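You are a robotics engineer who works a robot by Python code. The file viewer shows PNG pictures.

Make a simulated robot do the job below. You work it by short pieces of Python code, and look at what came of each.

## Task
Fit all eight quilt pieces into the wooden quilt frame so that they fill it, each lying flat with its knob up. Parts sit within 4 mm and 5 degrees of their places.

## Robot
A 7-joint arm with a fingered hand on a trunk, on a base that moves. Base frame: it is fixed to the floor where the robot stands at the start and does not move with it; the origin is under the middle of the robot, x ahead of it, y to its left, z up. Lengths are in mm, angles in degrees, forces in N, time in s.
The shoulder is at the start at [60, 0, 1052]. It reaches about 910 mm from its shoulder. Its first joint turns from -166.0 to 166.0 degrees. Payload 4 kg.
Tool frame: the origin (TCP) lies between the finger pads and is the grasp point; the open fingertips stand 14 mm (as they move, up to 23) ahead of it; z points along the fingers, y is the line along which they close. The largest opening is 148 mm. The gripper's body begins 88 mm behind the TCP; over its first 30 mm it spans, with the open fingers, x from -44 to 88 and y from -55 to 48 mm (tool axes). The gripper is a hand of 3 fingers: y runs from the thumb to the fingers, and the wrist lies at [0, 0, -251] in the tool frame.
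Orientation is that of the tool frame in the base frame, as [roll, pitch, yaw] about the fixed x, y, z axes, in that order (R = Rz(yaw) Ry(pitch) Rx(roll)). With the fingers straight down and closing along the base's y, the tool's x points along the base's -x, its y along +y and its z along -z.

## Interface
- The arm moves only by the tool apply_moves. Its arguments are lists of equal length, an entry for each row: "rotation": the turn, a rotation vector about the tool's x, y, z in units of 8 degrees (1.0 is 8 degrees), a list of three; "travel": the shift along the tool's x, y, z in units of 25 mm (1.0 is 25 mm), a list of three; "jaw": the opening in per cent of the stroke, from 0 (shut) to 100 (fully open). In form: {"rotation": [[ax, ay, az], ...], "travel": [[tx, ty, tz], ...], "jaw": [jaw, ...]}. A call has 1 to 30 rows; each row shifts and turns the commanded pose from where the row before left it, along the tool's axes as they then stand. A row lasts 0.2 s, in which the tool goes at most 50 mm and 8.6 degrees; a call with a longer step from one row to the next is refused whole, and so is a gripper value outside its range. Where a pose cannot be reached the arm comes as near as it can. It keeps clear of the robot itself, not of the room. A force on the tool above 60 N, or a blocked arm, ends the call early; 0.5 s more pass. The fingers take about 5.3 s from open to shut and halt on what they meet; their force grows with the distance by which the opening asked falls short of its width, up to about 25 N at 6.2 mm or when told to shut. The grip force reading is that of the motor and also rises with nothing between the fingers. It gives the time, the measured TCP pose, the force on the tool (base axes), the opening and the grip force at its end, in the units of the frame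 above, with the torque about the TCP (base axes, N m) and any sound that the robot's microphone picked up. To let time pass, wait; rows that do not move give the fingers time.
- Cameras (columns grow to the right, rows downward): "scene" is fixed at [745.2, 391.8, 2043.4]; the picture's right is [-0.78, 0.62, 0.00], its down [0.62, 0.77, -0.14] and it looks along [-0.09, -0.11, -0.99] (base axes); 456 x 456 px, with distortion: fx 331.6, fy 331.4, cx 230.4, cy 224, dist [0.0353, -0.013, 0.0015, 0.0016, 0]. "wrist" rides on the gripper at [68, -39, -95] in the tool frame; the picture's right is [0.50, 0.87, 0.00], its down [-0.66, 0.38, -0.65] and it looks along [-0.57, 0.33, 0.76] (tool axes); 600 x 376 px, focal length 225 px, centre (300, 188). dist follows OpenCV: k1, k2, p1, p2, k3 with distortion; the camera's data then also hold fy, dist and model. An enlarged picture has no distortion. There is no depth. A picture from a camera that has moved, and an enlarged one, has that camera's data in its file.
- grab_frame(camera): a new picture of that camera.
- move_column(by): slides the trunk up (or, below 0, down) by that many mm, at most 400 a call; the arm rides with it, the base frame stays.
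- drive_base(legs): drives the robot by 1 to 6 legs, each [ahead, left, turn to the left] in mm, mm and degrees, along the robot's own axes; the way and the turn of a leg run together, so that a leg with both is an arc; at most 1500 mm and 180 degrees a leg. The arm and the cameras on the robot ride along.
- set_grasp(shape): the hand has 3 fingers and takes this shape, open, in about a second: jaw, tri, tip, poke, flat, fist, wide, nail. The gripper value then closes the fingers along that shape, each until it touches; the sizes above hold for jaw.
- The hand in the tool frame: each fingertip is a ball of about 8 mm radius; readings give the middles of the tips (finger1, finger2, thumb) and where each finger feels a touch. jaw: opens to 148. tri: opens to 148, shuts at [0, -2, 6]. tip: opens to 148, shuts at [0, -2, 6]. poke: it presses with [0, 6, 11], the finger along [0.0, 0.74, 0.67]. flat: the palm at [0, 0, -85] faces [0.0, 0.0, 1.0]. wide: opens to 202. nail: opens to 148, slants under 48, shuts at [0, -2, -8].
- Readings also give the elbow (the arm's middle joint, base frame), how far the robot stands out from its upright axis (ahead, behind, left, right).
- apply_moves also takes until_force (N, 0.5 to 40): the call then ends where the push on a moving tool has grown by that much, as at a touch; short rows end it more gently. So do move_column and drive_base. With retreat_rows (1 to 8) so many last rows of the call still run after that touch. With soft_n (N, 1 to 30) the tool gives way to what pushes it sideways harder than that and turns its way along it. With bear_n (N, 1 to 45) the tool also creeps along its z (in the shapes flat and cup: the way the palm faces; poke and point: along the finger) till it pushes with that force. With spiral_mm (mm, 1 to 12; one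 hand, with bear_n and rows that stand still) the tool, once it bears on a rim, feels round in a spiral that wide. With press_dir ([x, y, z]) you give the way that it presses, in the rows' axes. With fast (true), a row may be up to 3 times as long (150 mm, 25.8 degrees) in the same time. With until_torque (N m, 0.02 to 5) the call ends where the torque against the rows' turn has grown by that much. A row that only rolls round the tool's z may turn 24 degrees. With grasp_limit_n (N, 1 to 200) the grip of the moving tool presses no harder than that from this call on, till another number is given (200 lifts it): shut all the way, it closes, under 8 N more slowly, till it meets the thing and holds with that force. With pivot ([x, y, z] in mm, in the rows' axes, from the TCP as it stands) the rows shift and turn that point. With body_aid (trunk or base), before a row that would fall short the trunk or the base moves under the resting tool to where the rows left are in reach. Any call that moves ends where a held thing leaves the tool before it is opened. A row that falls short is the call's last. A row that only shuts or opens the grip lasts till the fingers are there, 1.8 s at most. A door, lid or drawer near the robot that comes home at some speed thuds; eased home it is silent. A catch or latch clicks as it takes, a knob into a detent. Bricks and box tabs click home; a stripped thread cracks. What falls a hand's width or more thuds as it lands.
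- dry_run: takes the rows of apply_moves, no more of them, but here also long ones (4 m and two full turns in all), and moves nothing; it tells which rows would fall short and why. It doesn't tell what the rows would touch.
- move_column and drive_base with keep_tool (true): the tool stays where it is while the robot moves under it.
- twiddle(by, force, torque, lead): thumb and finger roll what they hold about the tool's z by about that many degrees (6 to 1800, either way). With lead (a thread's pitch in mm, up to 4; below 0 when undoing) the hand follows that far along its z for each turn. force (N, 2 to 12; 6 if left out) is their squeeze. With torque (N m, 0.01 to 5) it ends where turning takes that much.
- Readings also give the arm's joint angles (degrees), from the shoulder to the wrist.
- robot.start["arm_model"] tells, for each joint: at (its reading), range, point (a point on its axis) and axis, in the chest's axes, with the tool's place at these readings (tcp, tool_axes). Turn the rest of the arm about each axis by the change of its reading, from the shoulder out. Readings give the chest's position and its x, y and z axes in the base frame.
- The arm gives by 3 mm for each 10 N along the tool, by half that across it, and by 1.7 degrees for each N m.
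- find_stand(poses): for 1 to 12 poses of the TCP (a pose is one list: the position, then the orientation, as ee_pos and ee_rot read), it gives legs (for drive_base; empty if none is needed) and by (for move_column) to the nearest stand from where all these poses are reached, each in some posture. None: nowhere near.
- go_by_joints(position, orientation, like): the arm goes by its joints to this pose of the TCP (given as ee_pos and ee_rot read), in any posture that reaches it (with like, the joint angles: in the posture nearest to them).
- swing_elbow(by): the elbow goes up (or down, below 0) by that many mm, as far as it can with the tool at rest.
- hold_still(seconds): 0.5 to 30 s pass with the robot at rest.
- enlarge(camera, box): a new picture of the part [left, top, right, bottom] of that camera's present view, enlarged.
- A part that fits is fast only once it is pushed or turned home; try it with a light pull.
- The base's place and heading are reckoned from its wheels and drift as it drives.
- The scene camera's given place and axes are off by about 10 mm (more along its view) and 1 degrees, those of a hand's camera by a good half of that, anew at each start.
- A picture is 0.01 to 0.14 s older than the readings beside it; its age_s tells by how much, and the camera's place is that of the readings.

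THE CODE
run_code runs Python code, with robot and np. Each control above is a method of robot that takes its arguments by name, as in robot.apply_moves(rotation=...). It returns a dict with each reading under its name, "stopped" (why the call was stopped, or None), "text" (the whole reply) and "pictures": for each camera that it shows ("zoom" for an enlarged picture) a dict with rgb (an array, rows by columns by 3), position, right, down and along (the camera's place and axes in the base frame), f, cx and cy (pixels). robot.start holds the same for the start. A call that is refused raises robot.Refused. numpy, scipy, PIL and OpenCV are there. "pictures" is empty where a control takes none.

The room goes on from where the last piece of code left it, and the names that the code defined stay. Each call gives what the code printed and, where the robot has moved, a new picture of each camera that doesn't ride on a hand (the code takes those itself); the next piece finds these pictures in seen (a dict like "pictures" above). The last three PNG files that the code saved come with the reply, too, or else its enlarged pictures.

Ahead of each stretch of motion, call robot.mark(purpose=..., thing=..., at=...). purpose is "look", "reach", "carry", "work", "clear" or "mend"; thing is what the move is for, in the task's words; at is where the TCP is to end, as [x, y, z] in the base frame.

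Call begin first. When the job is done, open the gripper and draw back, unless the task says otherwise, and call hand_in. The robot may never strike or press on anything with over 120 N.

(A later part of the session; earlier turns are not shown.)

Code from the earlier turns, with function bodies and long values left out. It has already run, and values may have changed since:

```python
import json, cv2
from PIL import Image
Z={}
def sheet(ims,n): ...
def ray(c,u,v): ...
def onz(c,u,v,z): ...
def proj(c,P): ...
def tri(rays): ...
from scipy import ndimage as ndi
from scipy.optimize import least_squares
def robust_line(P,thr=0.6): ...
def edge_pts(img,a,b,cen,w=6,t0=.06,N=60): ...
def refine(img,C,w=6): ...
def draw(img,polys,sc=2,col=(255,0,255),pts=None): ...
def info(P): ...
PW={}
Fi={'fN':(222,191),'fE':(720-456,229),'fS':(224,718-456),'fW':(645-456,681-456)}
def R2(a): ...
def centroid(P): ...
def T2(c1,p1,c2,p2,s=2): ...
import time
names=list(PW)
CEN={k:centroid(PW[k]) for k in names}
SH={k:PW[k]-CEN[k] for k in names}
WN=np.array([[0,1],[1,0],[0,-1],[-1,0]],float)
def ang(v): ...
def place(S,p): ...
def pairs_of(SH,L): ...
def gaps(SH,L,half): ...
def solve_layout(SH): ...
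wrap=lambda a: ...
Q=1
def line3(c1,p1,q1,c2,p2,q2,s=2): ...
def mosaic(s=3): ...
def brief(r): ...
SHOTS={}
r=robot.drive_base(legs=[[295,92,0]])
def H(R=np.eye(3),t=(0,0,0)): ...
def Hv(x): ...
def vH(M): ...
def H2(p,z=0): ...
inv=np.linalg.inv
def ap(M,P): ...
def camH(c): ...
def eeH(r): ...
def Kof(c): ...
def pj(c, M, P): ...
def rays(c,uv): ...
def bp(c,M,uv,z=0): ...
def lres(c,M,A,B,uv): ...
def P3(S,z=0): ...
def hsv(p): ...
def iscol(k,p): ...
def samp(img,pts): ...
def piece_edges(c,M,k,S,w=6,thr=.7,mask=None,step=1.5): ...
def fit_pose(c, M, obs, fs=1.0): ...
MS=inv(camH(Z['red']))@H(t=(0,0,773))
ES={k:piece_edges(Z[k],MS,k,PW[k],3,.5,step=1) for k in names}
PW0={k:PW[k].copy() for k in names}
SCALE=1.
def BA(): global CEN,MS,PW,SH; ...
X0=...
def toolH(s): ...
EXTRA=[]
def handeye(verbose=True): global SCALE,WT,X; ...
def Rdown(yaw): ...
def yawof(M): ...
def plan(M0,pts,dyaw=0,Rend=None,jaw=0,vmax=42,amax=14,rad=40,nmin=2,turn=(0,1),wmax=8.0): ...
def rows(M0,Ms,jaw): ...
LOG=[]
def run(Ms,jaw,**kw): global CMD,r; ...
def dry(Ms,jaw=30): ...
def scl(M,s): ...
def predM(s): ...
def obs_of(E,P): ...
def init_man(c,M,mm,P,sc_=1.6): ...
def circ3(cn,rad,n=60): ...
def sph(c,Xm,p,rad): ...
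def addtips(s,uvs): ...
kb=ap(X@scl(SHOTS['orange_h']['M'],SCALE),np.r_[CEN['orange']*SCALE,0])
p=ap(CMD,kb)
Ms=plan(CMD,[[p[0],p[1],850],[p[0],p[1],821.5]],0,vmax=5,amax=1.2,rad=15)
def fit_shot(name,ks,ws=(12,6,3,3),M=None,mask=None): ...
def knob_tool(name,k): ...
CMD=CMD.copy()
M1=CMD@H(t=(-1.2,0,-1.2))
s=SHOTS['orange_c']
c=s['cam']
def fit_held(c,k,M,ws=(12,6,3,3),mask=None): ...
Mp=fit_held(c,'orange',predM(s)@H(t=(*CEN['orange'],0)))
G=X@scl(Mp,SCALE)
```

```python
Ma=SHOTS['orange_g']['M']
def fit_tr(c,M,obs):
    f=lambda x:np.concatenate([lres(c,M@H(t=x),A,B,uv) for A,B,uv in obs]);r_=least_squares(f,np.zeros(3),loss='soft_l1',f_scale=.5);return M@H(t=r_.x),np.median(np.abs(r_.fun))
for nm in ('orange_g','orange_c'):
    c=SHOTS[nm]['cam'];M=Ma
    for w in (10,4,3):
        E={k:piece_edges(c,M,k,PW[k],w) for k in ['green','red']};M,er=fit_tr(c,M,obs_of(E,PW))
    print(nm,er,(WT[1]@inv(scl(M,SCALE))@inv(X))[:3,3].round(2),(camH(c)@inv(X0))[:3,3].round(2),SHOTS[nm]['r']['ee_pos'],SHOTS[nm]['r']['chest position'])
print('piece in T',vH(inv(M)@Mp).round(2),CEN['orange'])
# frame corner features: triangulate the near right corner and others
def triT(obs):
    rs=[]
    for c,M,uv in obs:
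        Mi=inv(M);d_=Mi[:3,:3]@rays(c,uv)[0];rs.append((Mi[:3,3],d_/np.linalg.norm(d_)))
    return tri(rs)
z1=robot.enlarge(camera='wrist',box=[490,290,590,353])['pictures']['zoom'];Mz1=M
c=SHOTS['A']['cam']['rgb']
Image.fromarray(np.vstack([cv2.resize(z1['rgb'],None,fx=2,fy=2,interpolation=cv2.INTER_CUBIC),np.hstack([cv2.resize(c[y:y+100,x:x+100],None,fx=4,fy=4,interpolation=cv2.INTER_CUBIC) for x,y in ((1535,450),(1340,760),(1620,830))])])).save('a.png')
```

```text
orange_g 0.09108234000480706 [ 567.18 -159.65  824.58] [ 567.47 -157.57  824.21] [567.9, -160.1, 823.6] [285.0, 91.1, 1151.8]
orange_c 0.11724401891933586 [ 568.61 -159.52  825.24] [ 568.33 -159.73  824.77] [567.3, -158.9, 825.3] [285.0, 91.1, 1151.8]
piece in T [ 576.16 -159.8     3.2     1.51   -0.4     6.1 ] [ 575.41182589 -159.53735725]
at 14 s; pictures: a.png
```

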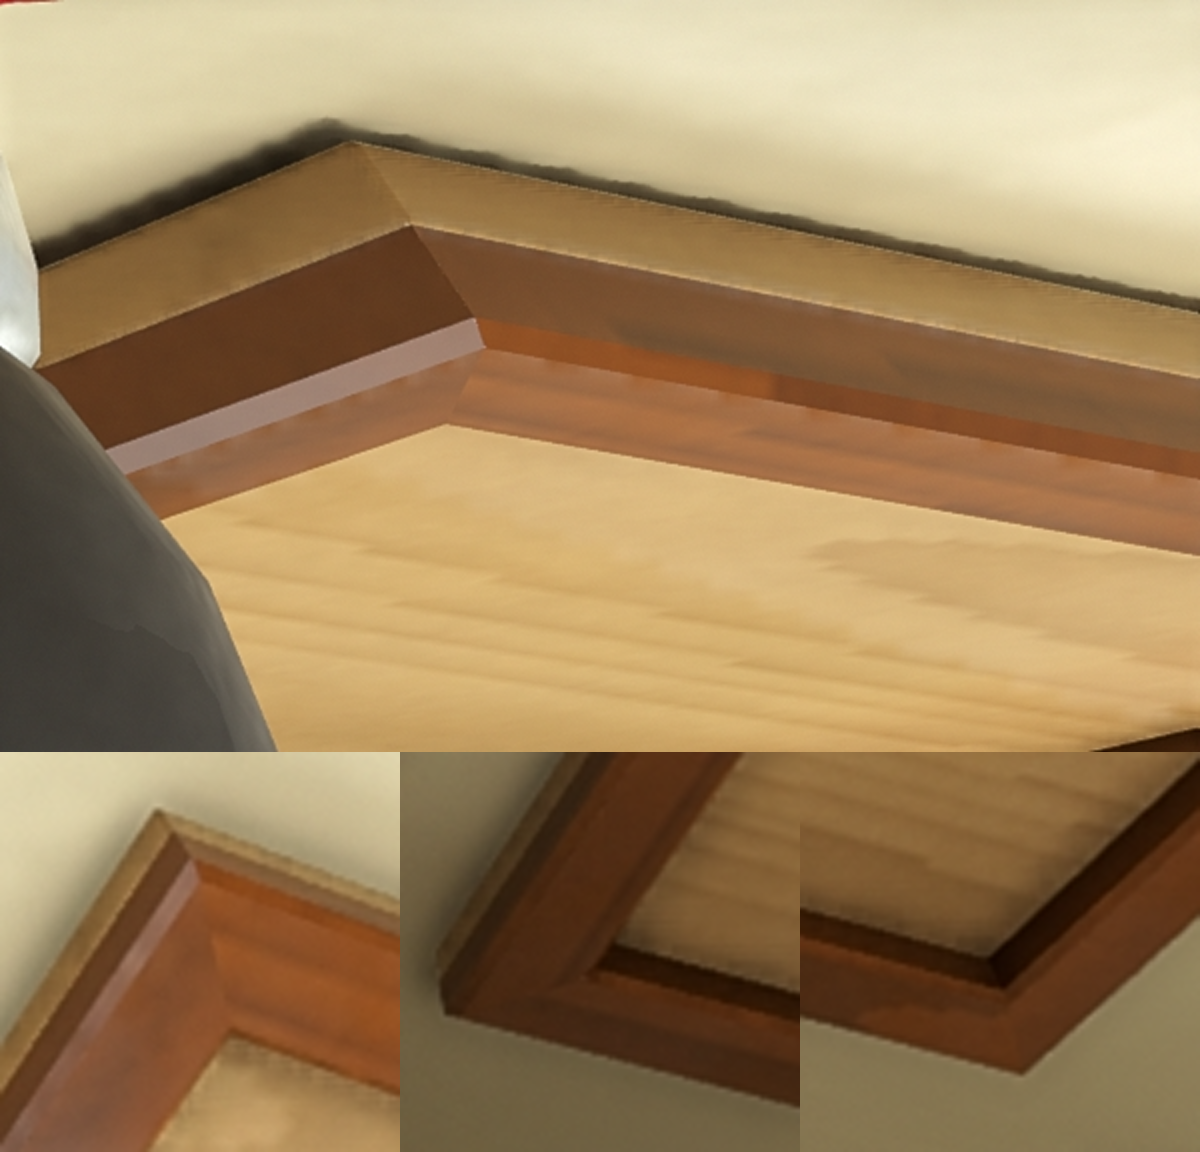

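```python
cA=SHOTS['A']['cam'];MA=SHOTS['A']['M']
for nm,p,q in [('base bottom',(355,141),(159,809)),('rail bottom',(411,224),(174,832)),('chamfer',(476,318),(196,860)),('top',(486,348),(199,880)),('inner',(447,424),(230,1033))]:
    P,er=triT([(z1,Mz1,(np.array(p)+.5)/2-.5),(cA,MA,(np.array(q)-[0,752]+.5)/4-.5+[1535,450])]);print(nm,P.round(1),round(P[2]*SCALE,1),round(er[0],2))
def crop(c,M,P,h=40,s=8):
    q=np.round(pj(c,M,P)[0]).astype(int);im=cv2.getRectSubPix(c['rgb'],(2*h+1,2*h+1),(float(q[0]),float(q[1])));return cv2.resize(im,None,fx=s,fy=s,interpolation=cv2.INTER_CUBIC),q-h
ims=[]
for k,p in Fi.items():
    P=bp(Z[k],MS,p,8);im,o=crop(Z[k],MS,P,30,10);print(k,o,P);ims.append(im)
Image.fromarray(sheet(ims,2)).save('a.png')
```

```text
base bottom [625.4 206.5  -5.8] -5.6 0.05
rail bottom [625.4 205.9   3.1] 3.0 0.06
chamfer [625.4 206.3  12.5] 12.0 0.07
top [626.8 207.7  14.8] 14.3 0.09
inner [641.6 230.3  14.4] 13.9 0.37
fN [192 161] [[640.62322894 228.91288474   8.        ]]
fE [234 199] [[585.51143294 498.53180744   8.        ]]
fS [194 232] [[852.48776317 551.86162148   8.        ]]
fW [159 195] [[908.3345609  285.90959907   8.        ]]
at 14 s; pictures: a.png
```

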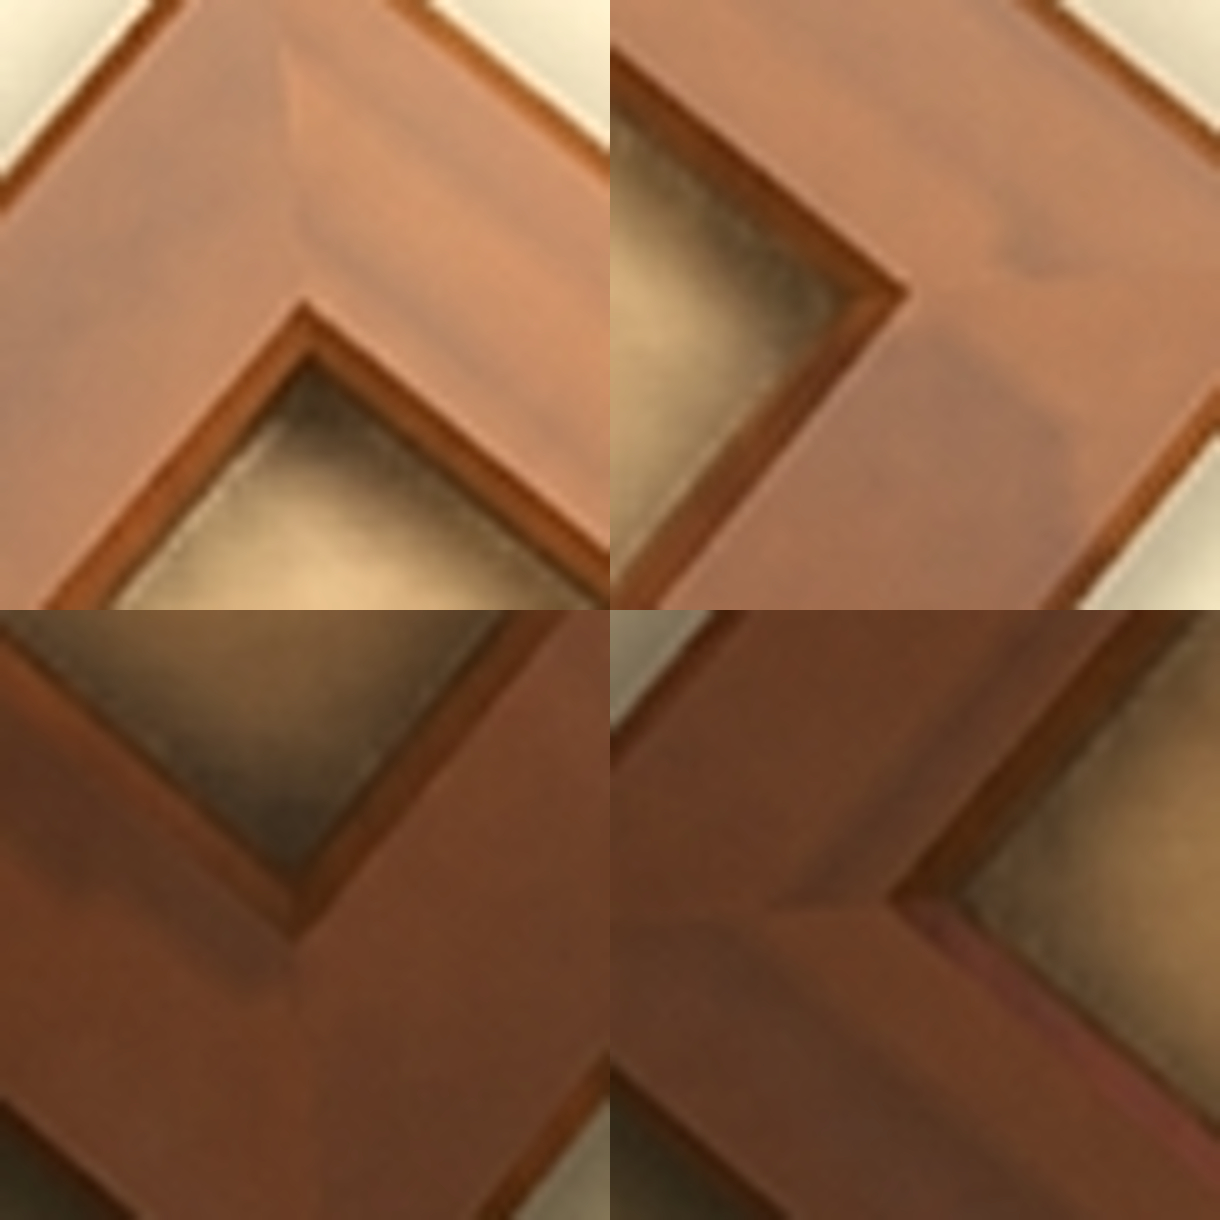

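```python
org={'fN':(192,161),'fE':(234,199),'fS':(194,232),'fW':(159,195)}
fl={'fN':(311,358),'fE':(245,296),'fS':(293,275),'fW':(340,285)};tp={'fN':(304,299),'fE':(300,291),'fS':(295,333),'fW':(276,287)}
for dd_,zz_ in ((fl,3),(tp,14.6)):
    Pq=np.array([bp(Z[k],MS,(np.array(p)+.5)/10-.5+org[k],zz_)[0,:2] for k,p in dd_.items()]);print(Pq.round(1).tolist(),info(Pq*SCALE),Pq.mean(0))
    if zz_==3:FIq=Pq
FC=(Pq.mean(0)+FIq.mean(0))/2;FA=np.mean([[ang(F[2]-F[1]),ang(F[3]-F[0]),ang(F[1]-F[0])-90,ang(F[2]-F[3])-90] for F in (Pq,FIq)]);HALF=np.mean(info(FIq)[0])/2
print(FC,FA,HALF)
LAY,gp,hf,mx=solve_layout(SH);print('gap',gp,'half',hf,'maxres',mx)
for k,v in gaps(SH,LAY,hf).items():print(k,np.round(v,2),end=' ')
from scipy.optimize import minimize
def spread(fixed={},verbose=True,lam=.002):
    free=[k for k in names if k not in fixed]
    def LL(x): 
        L=dict(fixed);L.update({k:LAY[k]+x[3*i:3*i+3] for i,k in enumerate(free)});return L
    def f(x):
        g=gaps(SH,LL(x),HALF);v=np.concatenate([v for k,v in g.items() if k[0] in free or k[1] in free])
        return np.log(np.exp(-2.5*v).sum())/2.5+lam*(x**2).sum()
    x=minimize(f,np.zeros(3*len(free)),method='BFGS').x;L=LL(x)
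    if verbose:
        print({k:(L[k]-LAY[k]).round(1).tolist() for k in names});print({f'{k[0]}-{k[1]}':np.round(v,1).tolist() for k,v in gaps(SH,L,HALF).items()})
    return L
print();GOAL=spread()
```

```text
[[642.0, 231.2], [587.5, 496.1], [852.4, 550.6], [906.5, 285.8]] (array([261.5, 261.5, 261.3, 261.1]), array([90. , 90. , 89.9, 90.1]), -68304) [747.09620402 390.9482966 ]
[[641.0, 229.6], [586.0, 497.3], [853.4, 552.1], [908.2, 284.6]] (array([264.2, 263.9, 264. , 263.8]), array([90. , 90. , 90. , 90.1]), -69682) [747.16481159 390.87425286]
[747.13050781 390.91127473] 11.610945238134365 135.1625
gap 0.6727453372292045 half 133.47684100075526 maxres 0.3746614072775214
('orange', 'teal') [0.73 0.62] ('green', 'red') [0.63 0.67] ('green', 'pink') [0.52 0.53] ('green', 'yellow') [0.7  0.64] ('red', 'teal') [0.63 1.05] ('red', 'yellow') [0.71 0.72] ('pink', 'red') [0.78 0.77] ('pink', 'purple') [0.77 0.55] ('purple', 'red') [0.77 0.69] ('teal', 'yellow') [0.67 0.8 ] ('blue', 'orange') [0.65 0.46] ('blue', 'red') [0.5 0.7] ('blue', 'purple') [0.47 0.78] ('green', 0) [-0.09 -0.15] ('yellow', 0) [0.1 0.1] ('yellow', 1) [ 0.01 -0.1 ] ('teal', 1) [0.22 0.14] ('orange', 1) [-0.08 -0.14] ('orange', 2) [0.05 0.03] ('blue', 2) [-0.06 -0.13] ('purple', 2) [0.09 0.03] ('pink', 2) [-0.08  0.02] ('pink', 3) [-0.04 -0.03] ('green', 3) [0.09 0.03] 
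{'orange': [0.5, 0.1, 0.0], 'green': [-0.5, 0.4, -0.0], 'red': [0.1, 0.3, -0.1], 'pink': [-0.7, -0.2, -0.0], 'purple': [-0.3, -0.4, 0.0], 'teal': [0.7, 0.6, 0.0], 'yellow': [0.0, 0.8, -0.0], 'blue': [0.3, -0.6, -0.0]}
{'orange-teal': [1.3, 1.2], 'green-red': [1.4, 1.4], 'green-pink': [1.1, 1.1], 'green-yellow': [1.2, 1.1], 'red-teal': [1.2, 1.7], 'red-yellow': [1.2, 1.3], 'pink-red': [1.7, 1.7], 'pink-purple': [1.2, 1.0], 'purple-red': [1.6, 1.4], 'teal-yellow': [1.1, 1.2], 'blue-orange': [1.0, 0.9], 'blue-red': [1.1, 1.2], 'blue-purple': [1.1, 1.4], 'green-0': [1.1, 1.1], 'yellow-0': [1.0, 1.0], 'yellow-1': [1.7, 1.6], 'teal-1': [1.2, 1.1], 'orange-1': [1.1, 1.0], 'orange-2': [1.8, 1.8], 'blue-2': [1.1, 1.0], 'purple-2': [1.4, 1.3], 'pink-2': [1.4, 1.5], 'pink-3': [0.9, 1.0], 'green-3': [1.2, 1.2]}
at 14 s; pictures: none, as the robot has not moved
```

```python
ZF=3.05 # frame floor in T units
def FT(): return H2([*FC,FA+90*Q])   # layout frame -> T
def goal_tool(p,G,dz,stand=1):
    return WT[stand]@scl(FT()@H2(p,ZF),SCALE)@H(t=(0,0,8+dz))@inv(G)
for nm,i in (('orange_h',0),('orange_c',2)): SHOTS[nm]['cmd']=LOG[i][0]
SHOTS['orange_g']['cmd']=LOG[1][0].copy();SHOTS['orange_g']['cmd'][2,3]=824.0
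def toolH(s):
    a=camH(s['cam'])@inv(X0);b=eeH(s['r']);m=a@Hv(.5*vH(inv(a)@b))
    return m if 'cmd' not in s else m@Hv(.6*vH(inv(m)@s['cmd']))
handeye(False)
Mg=goal_tool(LAY['orange']+[-1,1,0],G,18);dy=wrap(yawof(Mg)-yawof(CMD));print(Mg[:3,3],dy)
p0=CMD[:3,3];p1=Mg[:3,3]
Ms=plan(CMD,[[p0[0],p0[1],888],[p1[0],p1[1],888],p1],dy,Mg[:3,:3],rad=45,amax=9,turn=(.04,.97));dry(Ms,0)
```

```text
[771.32891083 477.74384419 852.20596686] 75.11013399006774
23 every row is in reach
fingertips at the last pose, as now bent (base frame): [[762.0, 469.0, 850.0], [767.0, 489.0, 850.0], [784.0, 474.0, 849.0]]
at 14 s; pictures: scene
```

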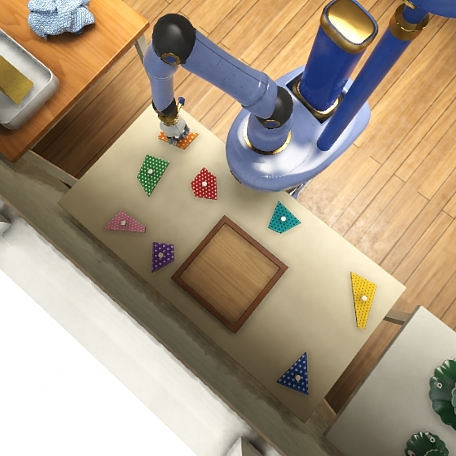

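```python
robot.mark(purpose='carry',thing='orange quilt piece',at=Mg[:3,3].tolist())
run(Ms,0);print(r.get('touch'))
def shot(name,stand=1,save='a.png'):
    SHOTS[name]=dict(cam=mosaic(4),r=r,stand=stand,cmd=CMD.copy())
    if save:Image.fromarray(SHOTS[name]['cam']['rgb']).resize((1500,940),Image.LANCZOS).save(save)
    return SHOTS[name]
s=shot('orange_p');c=s['cam']
G0=G;Mp=fit_held(c,'orange',Mp);G=X@scl(Mp,SCALE);print(G[:3,3].round(2),np.degrees(G[:2,2]).round(2),vH(inv(G0)@G).round(2))
SQ=np.array([[-1,1],[1,1],[1,-1],[-1,-1]],float)  # edge w = wall w
def drawl(c,items,img=None,th=1):
    im=(c['rgb'] if img is None else img).copy()
    for M,V,col in items:
        for i in range(len(V)):
            P=np.linspace(V[i],V[(i+1)%len(V)],40);P=P[ap(M,P)[:,2]>25]
            if len(P)>1:cv2.polylines(im,[np.round(pj(c,M,P[[0,-1]])*16).astype(np.int32)],False,col,th,cv2.LINE_AA,4)
    return im
MF=predM(s)@FT()
Image.fromarray(drawl(c,[(MF,P3(SQ*HALF,ZF),(0,0,255)),(MF,P3(SQ*(HALF+1.4),14.6),(0,255,0)),(Mp,P3(SH['orange']),(255,0,255))])).save('a.png')
```

```text
{'stopped': None, 'time_s': 19.3, 'ee_pos': [769.7, 477.9, 852.6], 'ee_rot': [-178.4, -0.2, -104.4], 'wrist_force': [0.7, 0.0, -0.9], 'opening': 19.6, 'gripper_force': 12.4, 'fingertips': [[10.4, 6.5, 2.1], [-10.6, 5.7, 4.1], [-0.7, -13.9, 4.3]], 'joint angles': [-41.4, 59.2, 1.7, 73.0, -3.7, 47.2, -120.3], 'trunk travel left (down, up)': [-587.0, 3.0], 'robot x, y, heading': [288.9, 90.7, 0.5]}
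meas-cmd [-1.63  0.16  0.39] [-0.05 -0.07 -0.06]
[[6.3, 3.7, 2.7], [-5.8, 3.3, 4.2], [-0.2, -9.9, 4.5]]
orange 0.06 [(0, 78), (1, 50), (2, 21)]
[-0.83 -0.11 13.31] [-0.43 -1.  ] [ 0.04  0.09  0.05 -0.56  0.76  0.63]
at 19 s; pictures: scene
```

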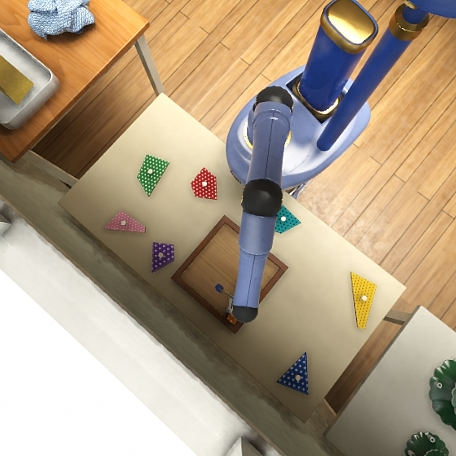

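View /workdir/runs/start0/a.png

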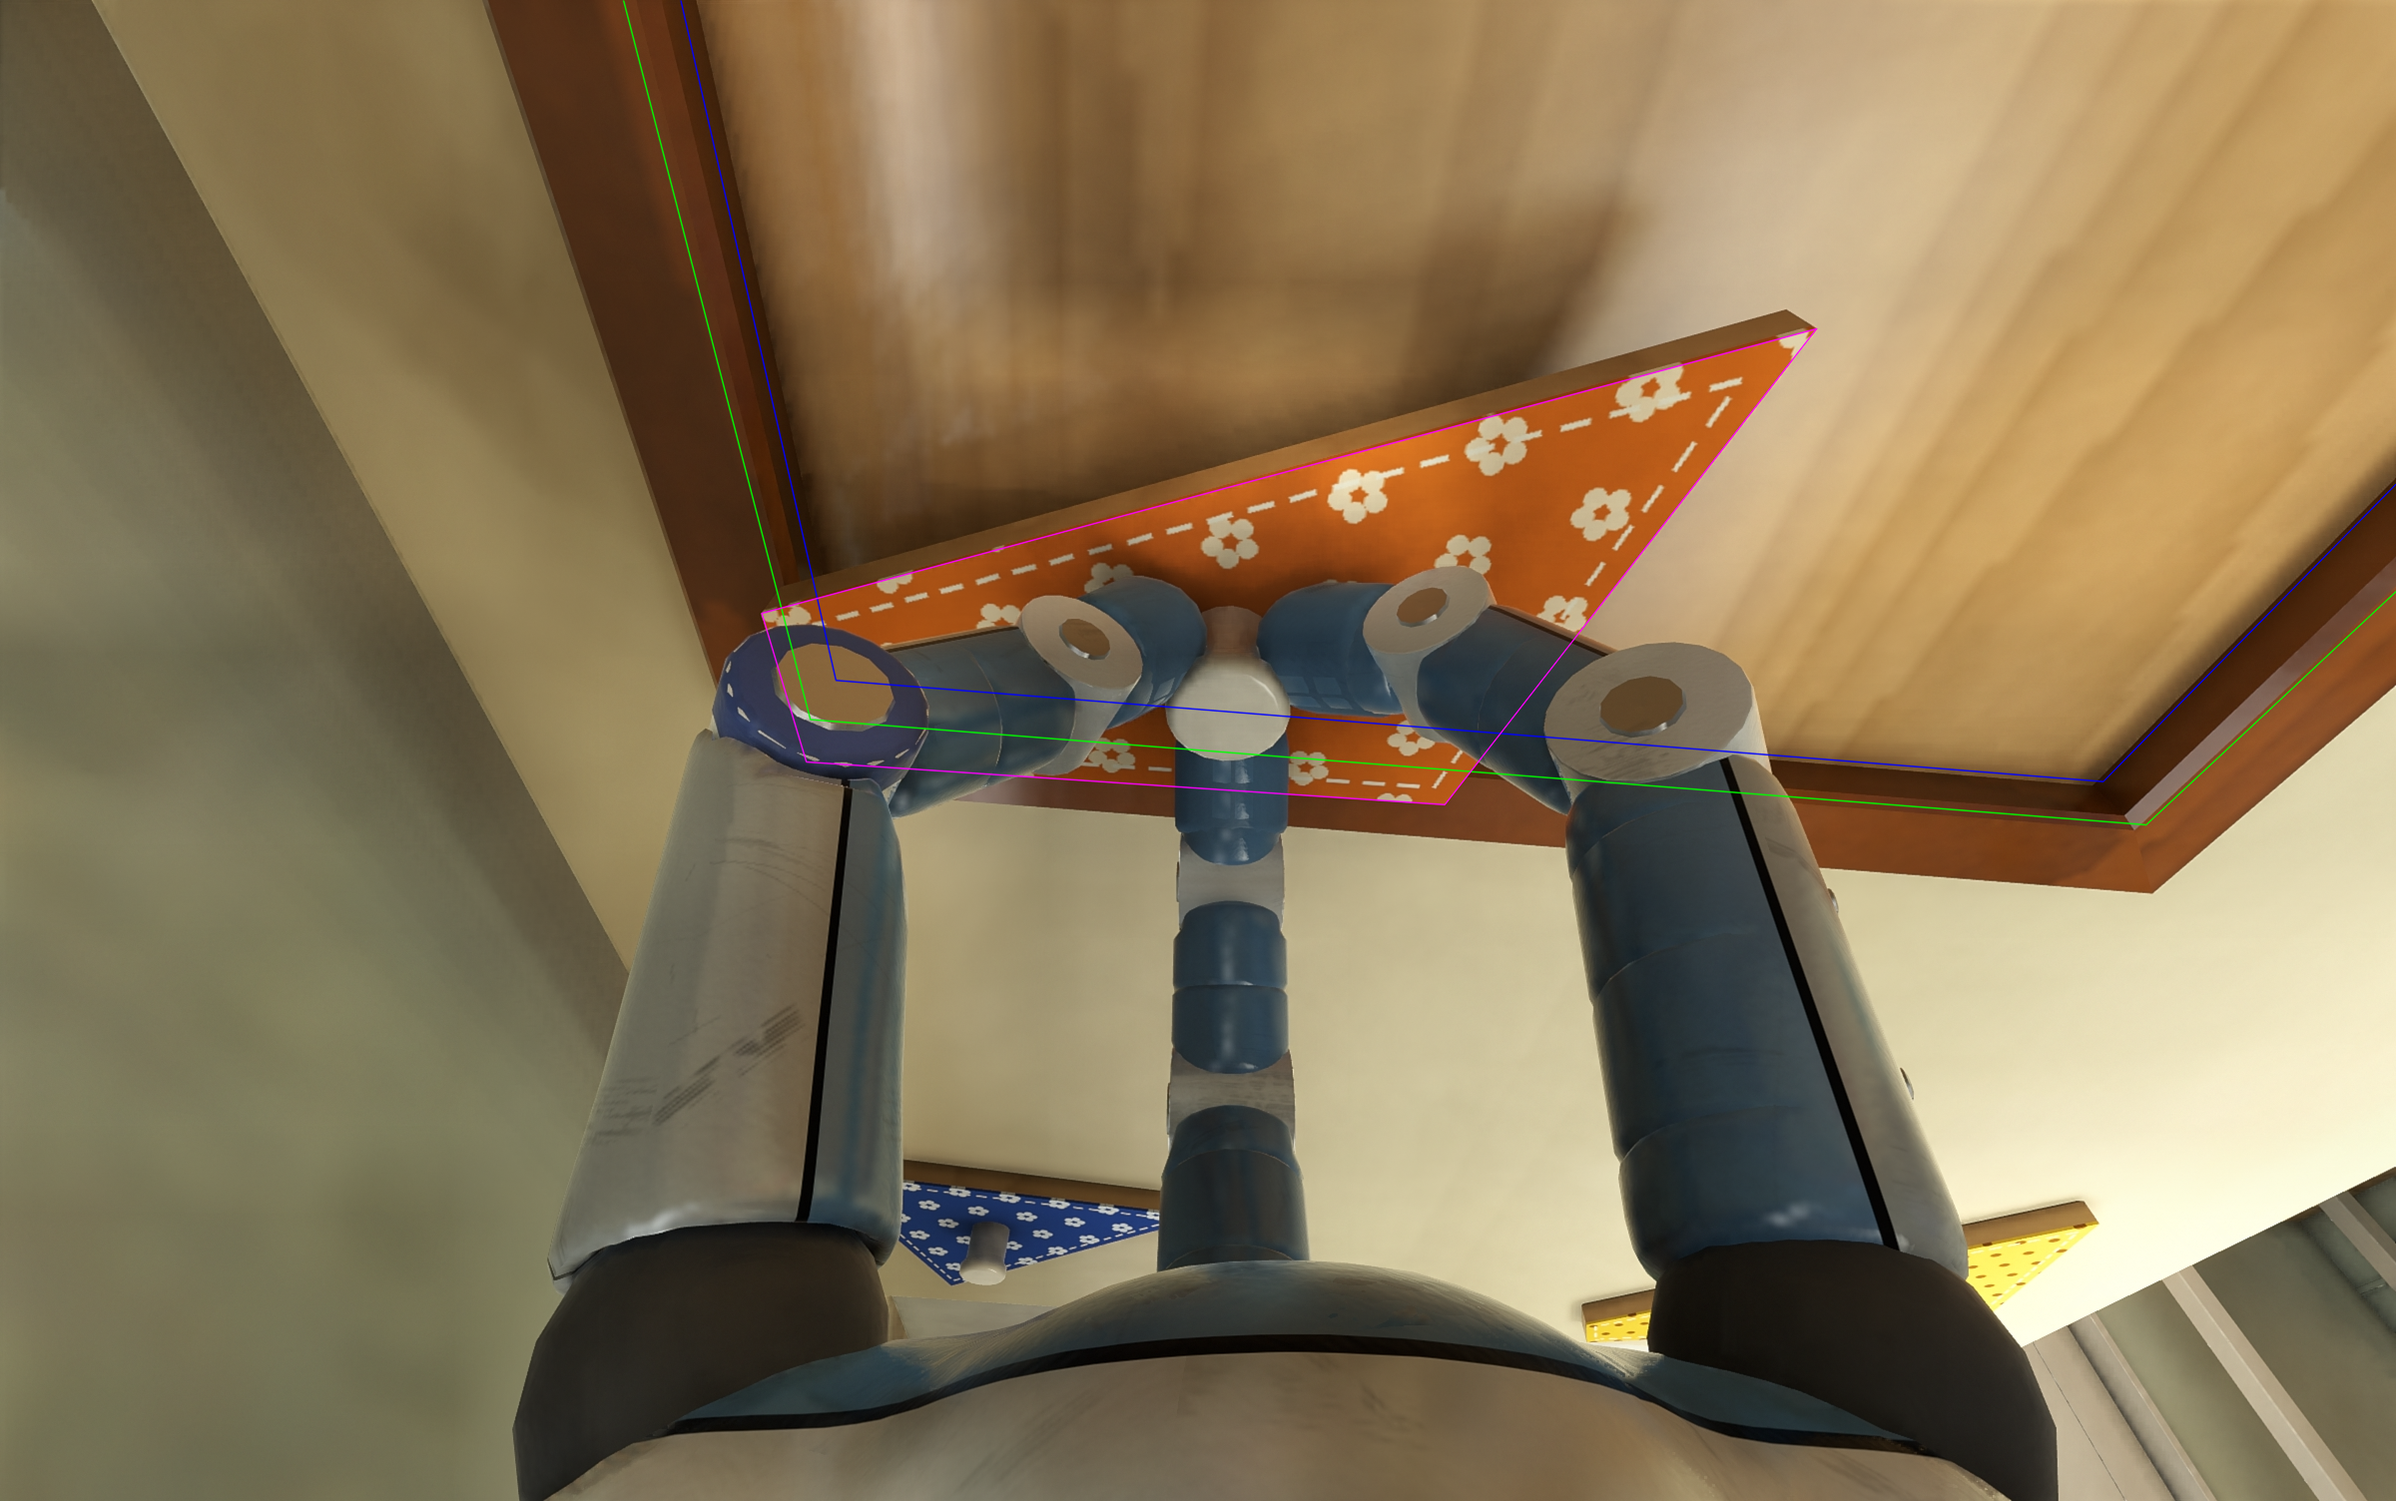

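```python
FM=np.zeros((1504,2400),np.uint8)
for poly in ([(510,1504),(550,1260),(695,735),(722,660),(790,622),(880,645),(1020,625),(1040,597),(1140,575),(1230,605),(1320,582),(1460,565),(1610,650),(1700,642),(1758,700),(1850,900),(1975,1270),(2062,1440),(2062,1504)],):
    cv2.fillPoly(FM,[np.array(poly,np.int32)],1)
for poly in ([(895,820),(1070,772),(1170,705),(1180,860),(1160,1275),(890,1345),(908,950)],[(1295,712),(1405,718),(1570,815),(1590,990),(1655,1280),(1650,1340),(1310,1262)]):
    cv2.fillPoly(FM,[np.array(poly,np.int32)],0)
FM=cv2.dilate(FM,cv2.getStructuringElement(cv2.MORPH_ELLIPSE,(37,37)))
PR=np.array([HALF,157.,1.4,3.05,12.6,14.6])  # inner half, outer half, chamfer, floor, wall top, top
def ring(j,PR):
    h0,h3,ch,z0,z1,z2=PR;h,z=[(h0,z0),(h0,z1),(h0+ch,z2),(h3-ch,z2),(h3,z1),(h3,z0)][j];return P3(SQ*h,z)
def solid_mask(c,M,S,mask,grow=8,knob=False):
    m=np.zeros_like(mask);V=np.vstack([P3(S),P3(S,-8/SCALE)])
    if knob: V=np.vstack([circ3([0,0,0],8,16),circ3([0,0,19],9.5,16)])
    if ap(M,V)[:,2].min()<15: return mask
    cv2.fillConvexPoly(m,cv2.convexHull(np.round(pj(c,M,V)).astype(np.int32)),1)
    return mask|cv2.dilate(m,np.ones((2*grow+1,2*grow+1),np.uint8))
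def frame_edges(c,M,w=6,mask=None,thr=.6):
    img=c['rgb'];Hh,Ww=img.shape[:2];o=inv(M)[:3,3];out=[];h0,h3,ch,z0,z1,z2=PR;sl=ch/(z2-z1)
    for wl in range(4):
        dcam=o[:2]@WN[wl];hz=o[2]-z2;cand=[]
        cand.append((0,-1) if dcam<h0 else ((2,-1) if (dcam-h0)/hz>sl else (1,-1)))
        cand.append((5,1) if dcam>h3 else ((3,1) if (h3-dcam)/hz>sl else (4,1)))
        for j,pol in cand:
            V=ring(j,PR);A,B=V[wl],V[(wl+1)%4];Pw=np.linspace(A,B,180)[4:-4];Pw=Pw[ap(M,Pw)[:,2]>20]
            if len(Pw)<8: continue
            base=pj(c,M,Pw);ok=(base[:,0]>w+3)&(base[:,0]<Ww-w-4)&(base[:,1]>w+3)&(base[:,1]<Hh-w-4);base=base[ok];Pw=Pw[ok]
            if mask is not None and len(base): ok=mask[base[:,1].astype(int),base[:,0].astype(int)]==0;base=base[ok];Pw=Pw[ok]
            if len(base)<10: continue
            dd=base[-1]-base[0];dd/=np.linalg.norm(dd);n=np.array([-dd[1],dd[0]])
            if n@(pj(c,M,Pw[0]+np.r_[WN[wl],0])[0]-base[0])<0:n=-n
            s=np.arange(-w-1,w+1.01,.25);pr=np.mean([samp(img,base[:,None,:]+s[None,:,None]*n+t*dd) for t in(-1,0,1)],0)
            sig=pr[...,1]-(.45*pr[...,0] if j==0 else 0)
            g=pol*ndi.gaussian_filter1d(sig,2.5,axis=1,order=1)*4;k=np.argmax(g[:,3:-3],1)+3;I=np.arange(len(k))
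            y0,y1,y2=g[I,k-1],g[I,k],g[I,k+1];off=np.clip(.5*(y0-y2)/(y0-2*y1+y2-1e-9),-1,1);ok=y1>1.2
            pts=(base+np.outer(s[k]+.25*off,n))[ok]
            if len(pts)<10: continue
            _,_,Qq=robust_line(pts,thr)
            if len(Qq)>=10 and len(Qq)>.5*len(base): out.append((j,wl,Qq))
    return out
def fobs(EF,PR,F=np.eye(4)): return [(ap(F,ring(j,PR)[w]),ap(F,ring(j,PR)[(w+1)%4]),uv) for j,w,uv in EF]
for nm in ('start','up','A','orange_h','orange_g'):
    s=SHOTS[nm];s['EF']=frame_edges(s['cam'],s['M']@FT(),4);print(nm,[(j,w,len(u),round(float(np.median(lres(s['cam'],s['M'],*o))),1)) for (j,w,u),o in zip(s['EF'],fobs(s['EF'],PR,FT()))])
EFS={k:frame_edges(Z[k],MS@FT(),2) for k in ('fN','fE','fS','fW')}
for k in EFS: print(k,[(j,w,len(u),round(float(np.median(lres(Z[k],MS,*o))),1)) for (j,w,u),o in zip(EFS[k],fobs(EFS[k],PR,FT()))])
s=SHOTS['orange_p'];c=s['cam'];M=predM(s);mask=solid_mask(c,Mp,SH['orange'],FM)
for w in (20,8,4,3):
    EF=frame_edges(c,M@FT(),w,mask);E={k:piece_edges(c,M,k,PW[k],w,mask=mask) for k in ('blue','yellow')};M,er=fit_pose(c,M,fobs(EF,PR,FT())+obs_of(E,PW))
s.update(M=M,E=E,EF=EF);print(er,[(j,w,len(u),round(float(np.median(lres(s['cam'],s['M'],*o))),1)) for (j,w,u),o in zip(s['EF'],fobs(s['EF'],PR,FT()))])
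im=c['rgb'].copy()
for A,B,uv in fobs(EF,PR)+obs_of(E,PW):
    for p in uv: cv2.circle(im,tuple(np.round(p).astype(int)),2,(0,255,0),-1)
Image.fromarray(im).resize((1500,940),Image.LANCZOS).save('a.png')
```

```text
start [(2, 0, 160, 1.4), (5, 0, 164, 2.1), (0, 1, 166, -0.8), (3, 1, 145, -0.1), (0, 2, 170, -1.4), (3, 2, 167, -0.8), (2, 3, 161, 0.1), (5, 3, 152, 0.7)]
up [(2, 0, 160, 1.0), (5, 0, 170, 1.8), (0, 1, 168, -0.9), (3, 1, 172, -0.2), (0, 2, 172, -1.0), (3, 2, 169, -0.5), (1, 3, 166, 0.5)]
A [(1, 0, 106, 1.1), (5, 0, 88, 0.7), (0, 1, 122, 2.3), (0, 2, 172, 0.7), (3, 2, 172, 1.2), (1, 3, 166, -0.0), (5, 3, 172, -0.1)]
orange_h [(2, 0, 142, 0.5), (5, 0, 124, 1.6), (0, 1, 128, 0.4), (3, 1, 107, 1.3)]
orange_g [(2, 0, 91, 0.2), (5, 0, 80, 1.2), (0, 1, 106, 0.2), (3, 1, 71, 1.2)]
fN [(0, 0, 117, 1.3), (4, 0, 106, 0.7), (0, 3, 137, 0.7), (4, 3, 116, 0.1)]
fE [(0, 0, 127, 1.2), (4, 0, 119, 0.6), (0, 1, 113, 0.7), (4, 1, 99, 0.1)]
fS [(0, 1, 129, 0.7), (4, 1, 119, -0.0), (0, 2, 113, 0.7), (4, 2, 80, -0.1)]
fW [(0, 2, 137, 0.7), (4, 2, 100, -0.1), (0, 3, 113, 1.0), (4, 3, 100, 0.3)]
0.5448261464303785 [(0, 0, 42, -0.2), (3, 0, 29, 0.5), (0, 1, 39, -0.8), (3, 1, 84, 0.8), (0, 2, 46, 0.7), (4, 2, 55, -0.7)]
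at 19 s; pictures: a.png
```

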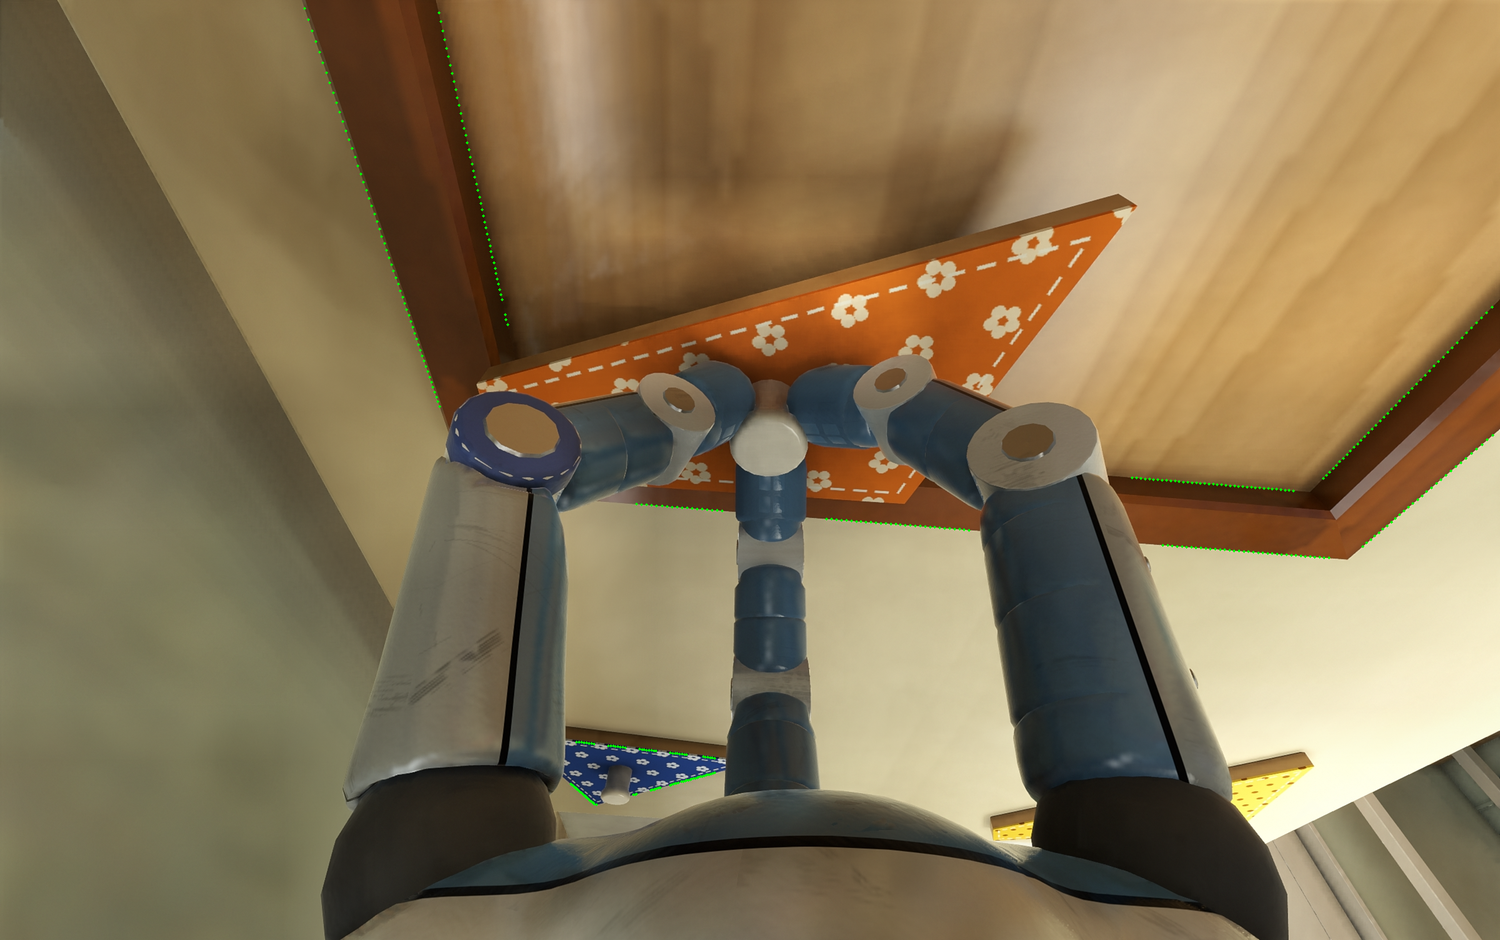

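```python
DZF=0.
def pedge(V,i,M,dz):
    A,B=V[i],V[(i+1)%len(V)];o=inv(M)[:3,3];d_=B-A
    if (-d_[1])*(o[0]-A[0])+d_[0]*(o[1]-A[1])>0: return A-[0,0,dz],B-[0,0,dz]
    return A,B
def BA():
    global MS,PW,CEN,SH,FC,FA,PR,HALF,ZF,DZF
    sn=[s for s in SHOTS if 'M' in SHOTS[s] and not SHOTS[s].get('noba')];idx={};n=0
    for k in names: idx[k]=n;n+=PW[k].size
    N=n+6+6*len(sn)+12
    def un(x):
        P={k:PW[k]+x[idx[k]:idx[k]+PW[k].size].reshape(-1,2) for k in names}
        return P,Hv(x[n:n+6])@MS,{s:Hv(x[n+6+6*i:n+12+6*i])@SHOTS[s]['M'] for i,s in enumerate(sn)},FC+x[-12:-10],FA+x[-10],PR+x[-9:-3]
    def res(x):
        P,ms,mw,fc,fa,pr=un(x);o=[];F=H2([*fc,fa+90*Q])
        for k in names:
            V=P3(P[k]);o+=[lres(Z[k],ms,*pedge(V,i,ms,x[-3]),uv)-x[-1] for i,uv in ES[k]];o.append((P[k]-PW0[k]).ravel()*.05)
        for k in EFS: o+=[(lres(Z[k],ms,*ob)-x[-1]*(1 if e_[0]>2 else -1))[::2]*(.3 if e_[0]==0 else 1) for e_,ob in zip(EFS[k],fobs(EFS[k],pr,F))]
        for s in sn:
            c=SHOTS[s]['cam']
            for k,E in SHOTS[s]['E'].items():
                V=P3(P[k]);o+=[(lres(c,mw[s],*pedge(V,i,mw[s],x[-3]),uv)-x[-2])*.7 for i,uv in E]
            EF=SHOTS[s].get('EF',[]);o+=[(lres(c,mw[s],*ob)-x[-2]*(1 if e_[0]>2 else -1))[::2]*.7 for e_,ob in zip(EF,fobs(EF,pr,F))]
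        o.append(x[-2:]*10);return np.concatenate(o)
    r_=least_squares(res,np.zeros(N),loss='soft_l1',f_scale=.4,max_nfev=15,x_scale='jac')
    PW,MS,mw,FC,FA,PR=un(r_.x);HALF=PR[0];ZF=PR[3];DZF=r_.x[-3]
    for s in sn:SHOTS[s]['M']=mw[s]
    CEN={k:centroid(PW[k]) for k in names};SH={k:PW[k]-CEN[k] for k in names}
    print('BA med',np.median(np.abs(r_.fun)).round(3),'dz,bias',r_.x[-3:].round(2),FC.round(2),round(FA,3),PR.round(2))
t0=time.time();BA();handeye();print(time.time()-t0,(PR*SCALE).round(2))
s=SHOTS['orange_p'];print([(j,w,len(u),round(float(np.median(lres(s['cam'],s['M'],*o))),1)) for (j,w,u),o in zip(s['EF'],fobs(s['EF'],PR,FT()))])
LAY,gp,hf,mx=solve_layout(SH);print('gap',gp,'half',hf,'maxres',mx)
def obs2(E,P,M,F=None):
    o=[]
    for k in E:
        Fk=np.eye(4) if F is None else F[k]
        for i,uv in E[k]:
            A,B=pedge(P3(P[k]),i,M@Fk,DZF);o.append((ap(Fk,A),ap(Fk,B),uv))
    return o
def fit_held(c,k,M,ws=(12,6,3,3),mask=FM):
    for w in ws:
        E={k:piece_edges(c,M,k,SH[k],w,mask=mask,step=.7)};M,er=fit_pose(c,M,obs2(E,SH,M))
    print(k,round(er,3),[(i,len(u)) for i,u in E[k]]);return M
def rel(M,Mp,k,fixed={}):
    P=inv(M@FT())@Mp;p=np.array([P[0,3],P[1,3],yawof(P)]);p[2]=LAY[k][2]+wrap(p[2]-LAY[k][2])
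    print(k,'vs nominal',(p-LAY[k]).round(2),'bottom over floor',((ap(P,P3(SH[k]))[:,2]-ZF)*SCALE-8).round(1),'tilt',np.degrees(P[:2,2]).round(2))
    print({f'{a_[0]}-{a_[1]}':np.round(v,1).tolist() for a_,v in gaps(SH,{**fixed,k:p},HALF).items() if k in a_});return p
Mp=fit_held(s['cam'],'orange',Mp,(3,3));rel(s['M'],Mp,'orange');G=X@scl(Mp,SCALE);print(G[:3,3])
```

```text
BA med 0.077 dz,bias [-0.05  0.12  0.05] [747.44 390.89] 11.606 [134.48 156.88   2.09   3.45  12.59  14.74]
x [-4.06  4.25 -7.68 -0.49 -0.36 -0.64 -3.15 35.36  0.03  0.02 15.02 -3.55 -0.17 11.65 -4.64 -0.05]
sd [0.36 0.32 0.38 0.08 0.09 0.09 0.1  0.54 0.06 0.07 1.08 1.23 0.14 0.73 0.48 0.08]
  start [-0.23  0.14  0.6   0.01  0.04 -0.02]
  up [ 0.21 -0.15 -0.6   0.01  0.04  0.03]
  A [ 0.22  0.3   0.27  0.06 -0.1  -0.01]
  orange_h [-0.75  0.35  0.02 -0.02  0.02 -0.02]
  orange_g [ 0.6  -0.28 -0.09  0.    0.01 -0.02]
  orange_p [ 0.34 -0.17 -0.2  -0.05 -0.05 -0.02]
12.55259895324707 [130.25 151.95   2.02   3.35  12.2   14.28]
[(0, 0, 42, -0.1), (3, 0, 29, 0.1), (0, 1, 39, -0.2), (3, 1, 84, 0.1), (0, 2, 46, -0.0), (4, 2, 55, 0.0)]
gap 0.5781945715313918 half 133.51759371937925 maxres 0.29537046635261466
orange 0.071 [(0, 111), (1, 68), (2, 23)]
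orange vs nominal [-3.2   1.01  0.55] bottom over floor [19.7 19.3 18.5 19.3] tilt [0.63 0.4 ]
{'orange-1': [4.6, 3.3], 'orange-2': [2.3, 2.0]}
[-0.7969158   0.03342013 13.41768056]
at 19 s; pictures: none, as the robot has not moved
```

```python
from scipy.optimize import linprog
def lin_gaps(L):
    g0=gaps(SH,L,HALF);J={}
    for k in names:
        for j in range(3):
            L2=dict(L);L2[k]=L[k]+np.eye(3)[j]*.01;g=gaps(SH,L2,HALF)
            for a_ in g0:
                if k in a_: J.setdefault((a_,k),np.zeros((2,3)))[:,j]=(np.array(g[a_])-g0[a_])/.01
    return g0,J
def order_lp(order,fixed={},gmin=.1,show=False,LG=None):
    g0,J=LG or lin_gaps(LAY);n=len(order);N=7*n+1;A=[];b=[]
    fin={k:3*i for i,k in enumerate(order)};ins={k:3*n+3*i for i,k in enumerate(order)};cl={k:6*n+i for i,k in enumerate(order)}
    for a_,g in g0.items():
        ks=[k for k in a_ if k in order];base=np.array(g)+sum(J[(a_,k)]@(fixed[k]-LAY[k]) for k in a_ if k in fixed)
        if not ks: continue
        last=max(ks,key=order.index)
        for e_ in range(2):
            r1=np.zeros(N);r2=np.zeros(N)
            for k in ks:
                r1[fin[k]:fin[k]+3]=-J[(a_,k)][e_];o=ins[k] if k==last else fin[k];r2[o:o+3]=-J[(a_,k)][e_]
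            r2[cl[last]]=1;A+=[r1,r2];b+=[base[e_]-gmin,base[e_]]
    for k in order: r1=np.zeros(N);r1[-1]=1;r1[cl[k]]=-1;A.append(r1);b.append(0)
    cc=np.zeros(N);cc[-1]=-1;cc[6*n:7*n]=-.1
    s_=linprog(cc,np.array(A),b,bounds=[(-2.2,2.2),(-2.2,2.2),(-.15,.15)]*n+[(-6,6),(-6,6),(-.15,.15)]*n+[(-1,2)]*n+[(-1,3)])
    if s_.x is None: print('infeasible');return
    x=s_.x;print({k:round(x[cl[k]],2) for k in order})
    if show:
        for k in order: print('  ',k,'final',x[fin[k]:fin[k]+3].round(2),'insert',x[ins[k]:ins[k]+3].round(2))
    return {k:LAY[k]+x[fin[k]:fin[k]+3] for k in order},{k:LAY[k]+x[ins[k]:ins[k]+3] for k in order}
np.set_printoptions(legacy='1.25')
LG=lin_gaps(LAY)
for o in ['orange green pink purple red teal yellow blue','orange green pink purple teal yellow blue red','orange green pink purple teal blue yellow red','orange pink green purple teal blue red yellow','orange pink green purple blue yellow teal red','orange pink green purple blue yellow red teal','orange pink green teal yellow blue purple red']:
    order_lp(o.split(),LG=LG,show=o.endswith('yellow blue red'))
```

```text
{'orange': 2.0, 'green': 2.0, 'pink': 0.94, 'purple': 2.0, 'red': 2.0, 'teal': 2.0, 'yellow': 0.94, 'blue': 0.94}
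{'orange': 2.0, 'green': 2.0, 'pink': 0.93, 'purple': 2.0, 'teal': 2.0, 'yellow': 0.93, 'blue': 1.19, 'red': 1.38}
   orange final [0.68 0.46 0.04] insert [-6.    6.   -0.15]
   green final [-0.29  0.71  0.07] insert [ 6.   -6.   -0.15]
   pink final [-0.85 -0.58  0.03] insert [-0.02  0.02  0.03]
   purple final [-1.51 -0.77  0.12] insert [ 6.    1.11 -0.15]
   teal final [ 0.99 -0.04 -0.03] insert [-6.    6.   -0.15]
   yellow final [-0.93 -0.1   0.08] insert [-0.08 -0.04  0.08]
   blue final [ 1.57 -0.8  -0.04] insert [ 0.01  0.29 -0.04]
   red final [-0.87 -1.31 -0.15] insert [ 0.44 -0.56  0.15]
{'orange': 2.0, 'green': 2.0, 'pink': 0.93, 'purple': 2.0, 'teal': 2.0, 'blue': 1.19, 'yellow': 0.93, 'red': 1.38}
{'orange': 2.0, 'pink': 2.0, 'green': 2.0, 'purple': 2.0, 'teal': 2.0, 'blue': 1.23, 'red': 1.23, 'yellow': 1.23}
{'orange': 2.0, 'pink': 2.0, 'green': 2.0, 'purple': 2.0, 'blue': 1.36, 'yellow': 1.6, 'teal': 1.36, 'red': 1.36}
{'orange': 2.0, 'pink': 2.0, 'green': 2.0, 'purple': 2.0, 'blue': 1.36, 'yellow': 1.6, 'red': 1.49, 'teal': 1.36}
{'orange': 2.0, 'pink': 2.0, 'green': 2.0, 'teal': 2.0, 'yellow': 1.25, 'blue': 2.0, 'purple': 1.42, 'red': 1.25}
at 19 s; pictures: none, as the robot has not moved
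```

```python
def cmd_for(s,Mp,p,dz):
    """commanded tool pose that brings the held piece to layout pose p, dz over the floor (from shot s)"""
    want=scl(s['M']@FT()@H2(p,ZF),SCALE)@H(t=(0,0,8+dz))
    return s['cmd']@X@want@inv(scl(Mp,SCALE))@inv(X)
PLACED={};LOOSE=[k for k in names if k!='orange']
def locate(name,k=None,Mp=None,M=None,ws=(16,6,3,3),fm=None,save='a.png'):
    s=SHOTS[name];c=s['cam'];M=predM(s) if M is None else M;fm=FM if fm is None else fm;m0=fm
    if k: Mp=fit_held(c,k,Mp,mask=fm);m0=solid_mask(c,Mp,SH[k],fm,5)
    F={a_:FT()@H2(p,ZF+8/SCALE) for a_,p in PLACED.items() if a_!=k}
    for w in ws:
        m1=m0
        for a_ in F:m1=solid_mask(c,M@F[a_],SH[a_],m1,w+3,True)
        m2=m1
        for a_ in F:m2=solid_mask(c,M@F[a_],SH[a_],m2,w+2)
        EF=frame_edges(c,M@FT(),w,m2);E={a_:piece_edges(c,M,a_,PW[a_],w,mask=m1) for a_ in LOOSE};EP={a_:piece_edges(c,M@F[a_],a_,SH[a_],w,mask=m1) for a_ in F}
        ob=fobs(EF,PR,FT())+obs2(E,PW,M)+obs2(EP,SH,M,F);M,er=fit_pose(c,M,ob)
    s.update(M=M,E=E,EF=EF,Mp=Mp)
    print('cam',round(er,2),'frame',[(j,w,len(u)) for j,w,u in EF],'pieces',{a_:[len(u) for i,u in e_] for a_,e_ in {**E,**EP}.items() if e_},'res',[round(float(np.median(lres(c,M,*o))),1) for o in ob],'vs pred',vH(X@predM(s)@inv(M)@inv(X)).round(2))
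    if save:
        im=drawl(c,([(Mp,P3(SH[k]),(255,0,255))] if k else []))
        for A,B,uv in ob:
            for p in uv: cv2.circle(im,tuple(np.round(p).astype(int)),2,(0,255,0),-1)
        Image.fromarray(im).resize((1400,877),Image.LANCZOS).save(save)
    if k: s['p']=rel(M,Mp,k,{a_:p for a_,p in PLACED.items() if a_!=k});G_=X@scl(Mp,SCALE);print('in hand',G_[:3,3].round(2),np.degrees(G_[:2,2]).round(2),round(yawof(G_),2))
    return M,Mp
s=SHOTS['orange_p'];print(round(yawof(G),2))
pf=LAY['orange']+[.5,.45,0]
Ma=cmd_for(s,Mp,pf+[-1.2,1.2,0],8);Mb=cmd_for(s,Mp,pf,.7);print(gaps(SH,{'orange':pf},HALF))
```

```text
173.95
{('orange', 1): [0.4492459121609045, 0.33123432635343875], ('orange', 2): [1.447026926730075, 1.4150918463667779]}
at 19 s; pictures: none, as the robot has not moved
```

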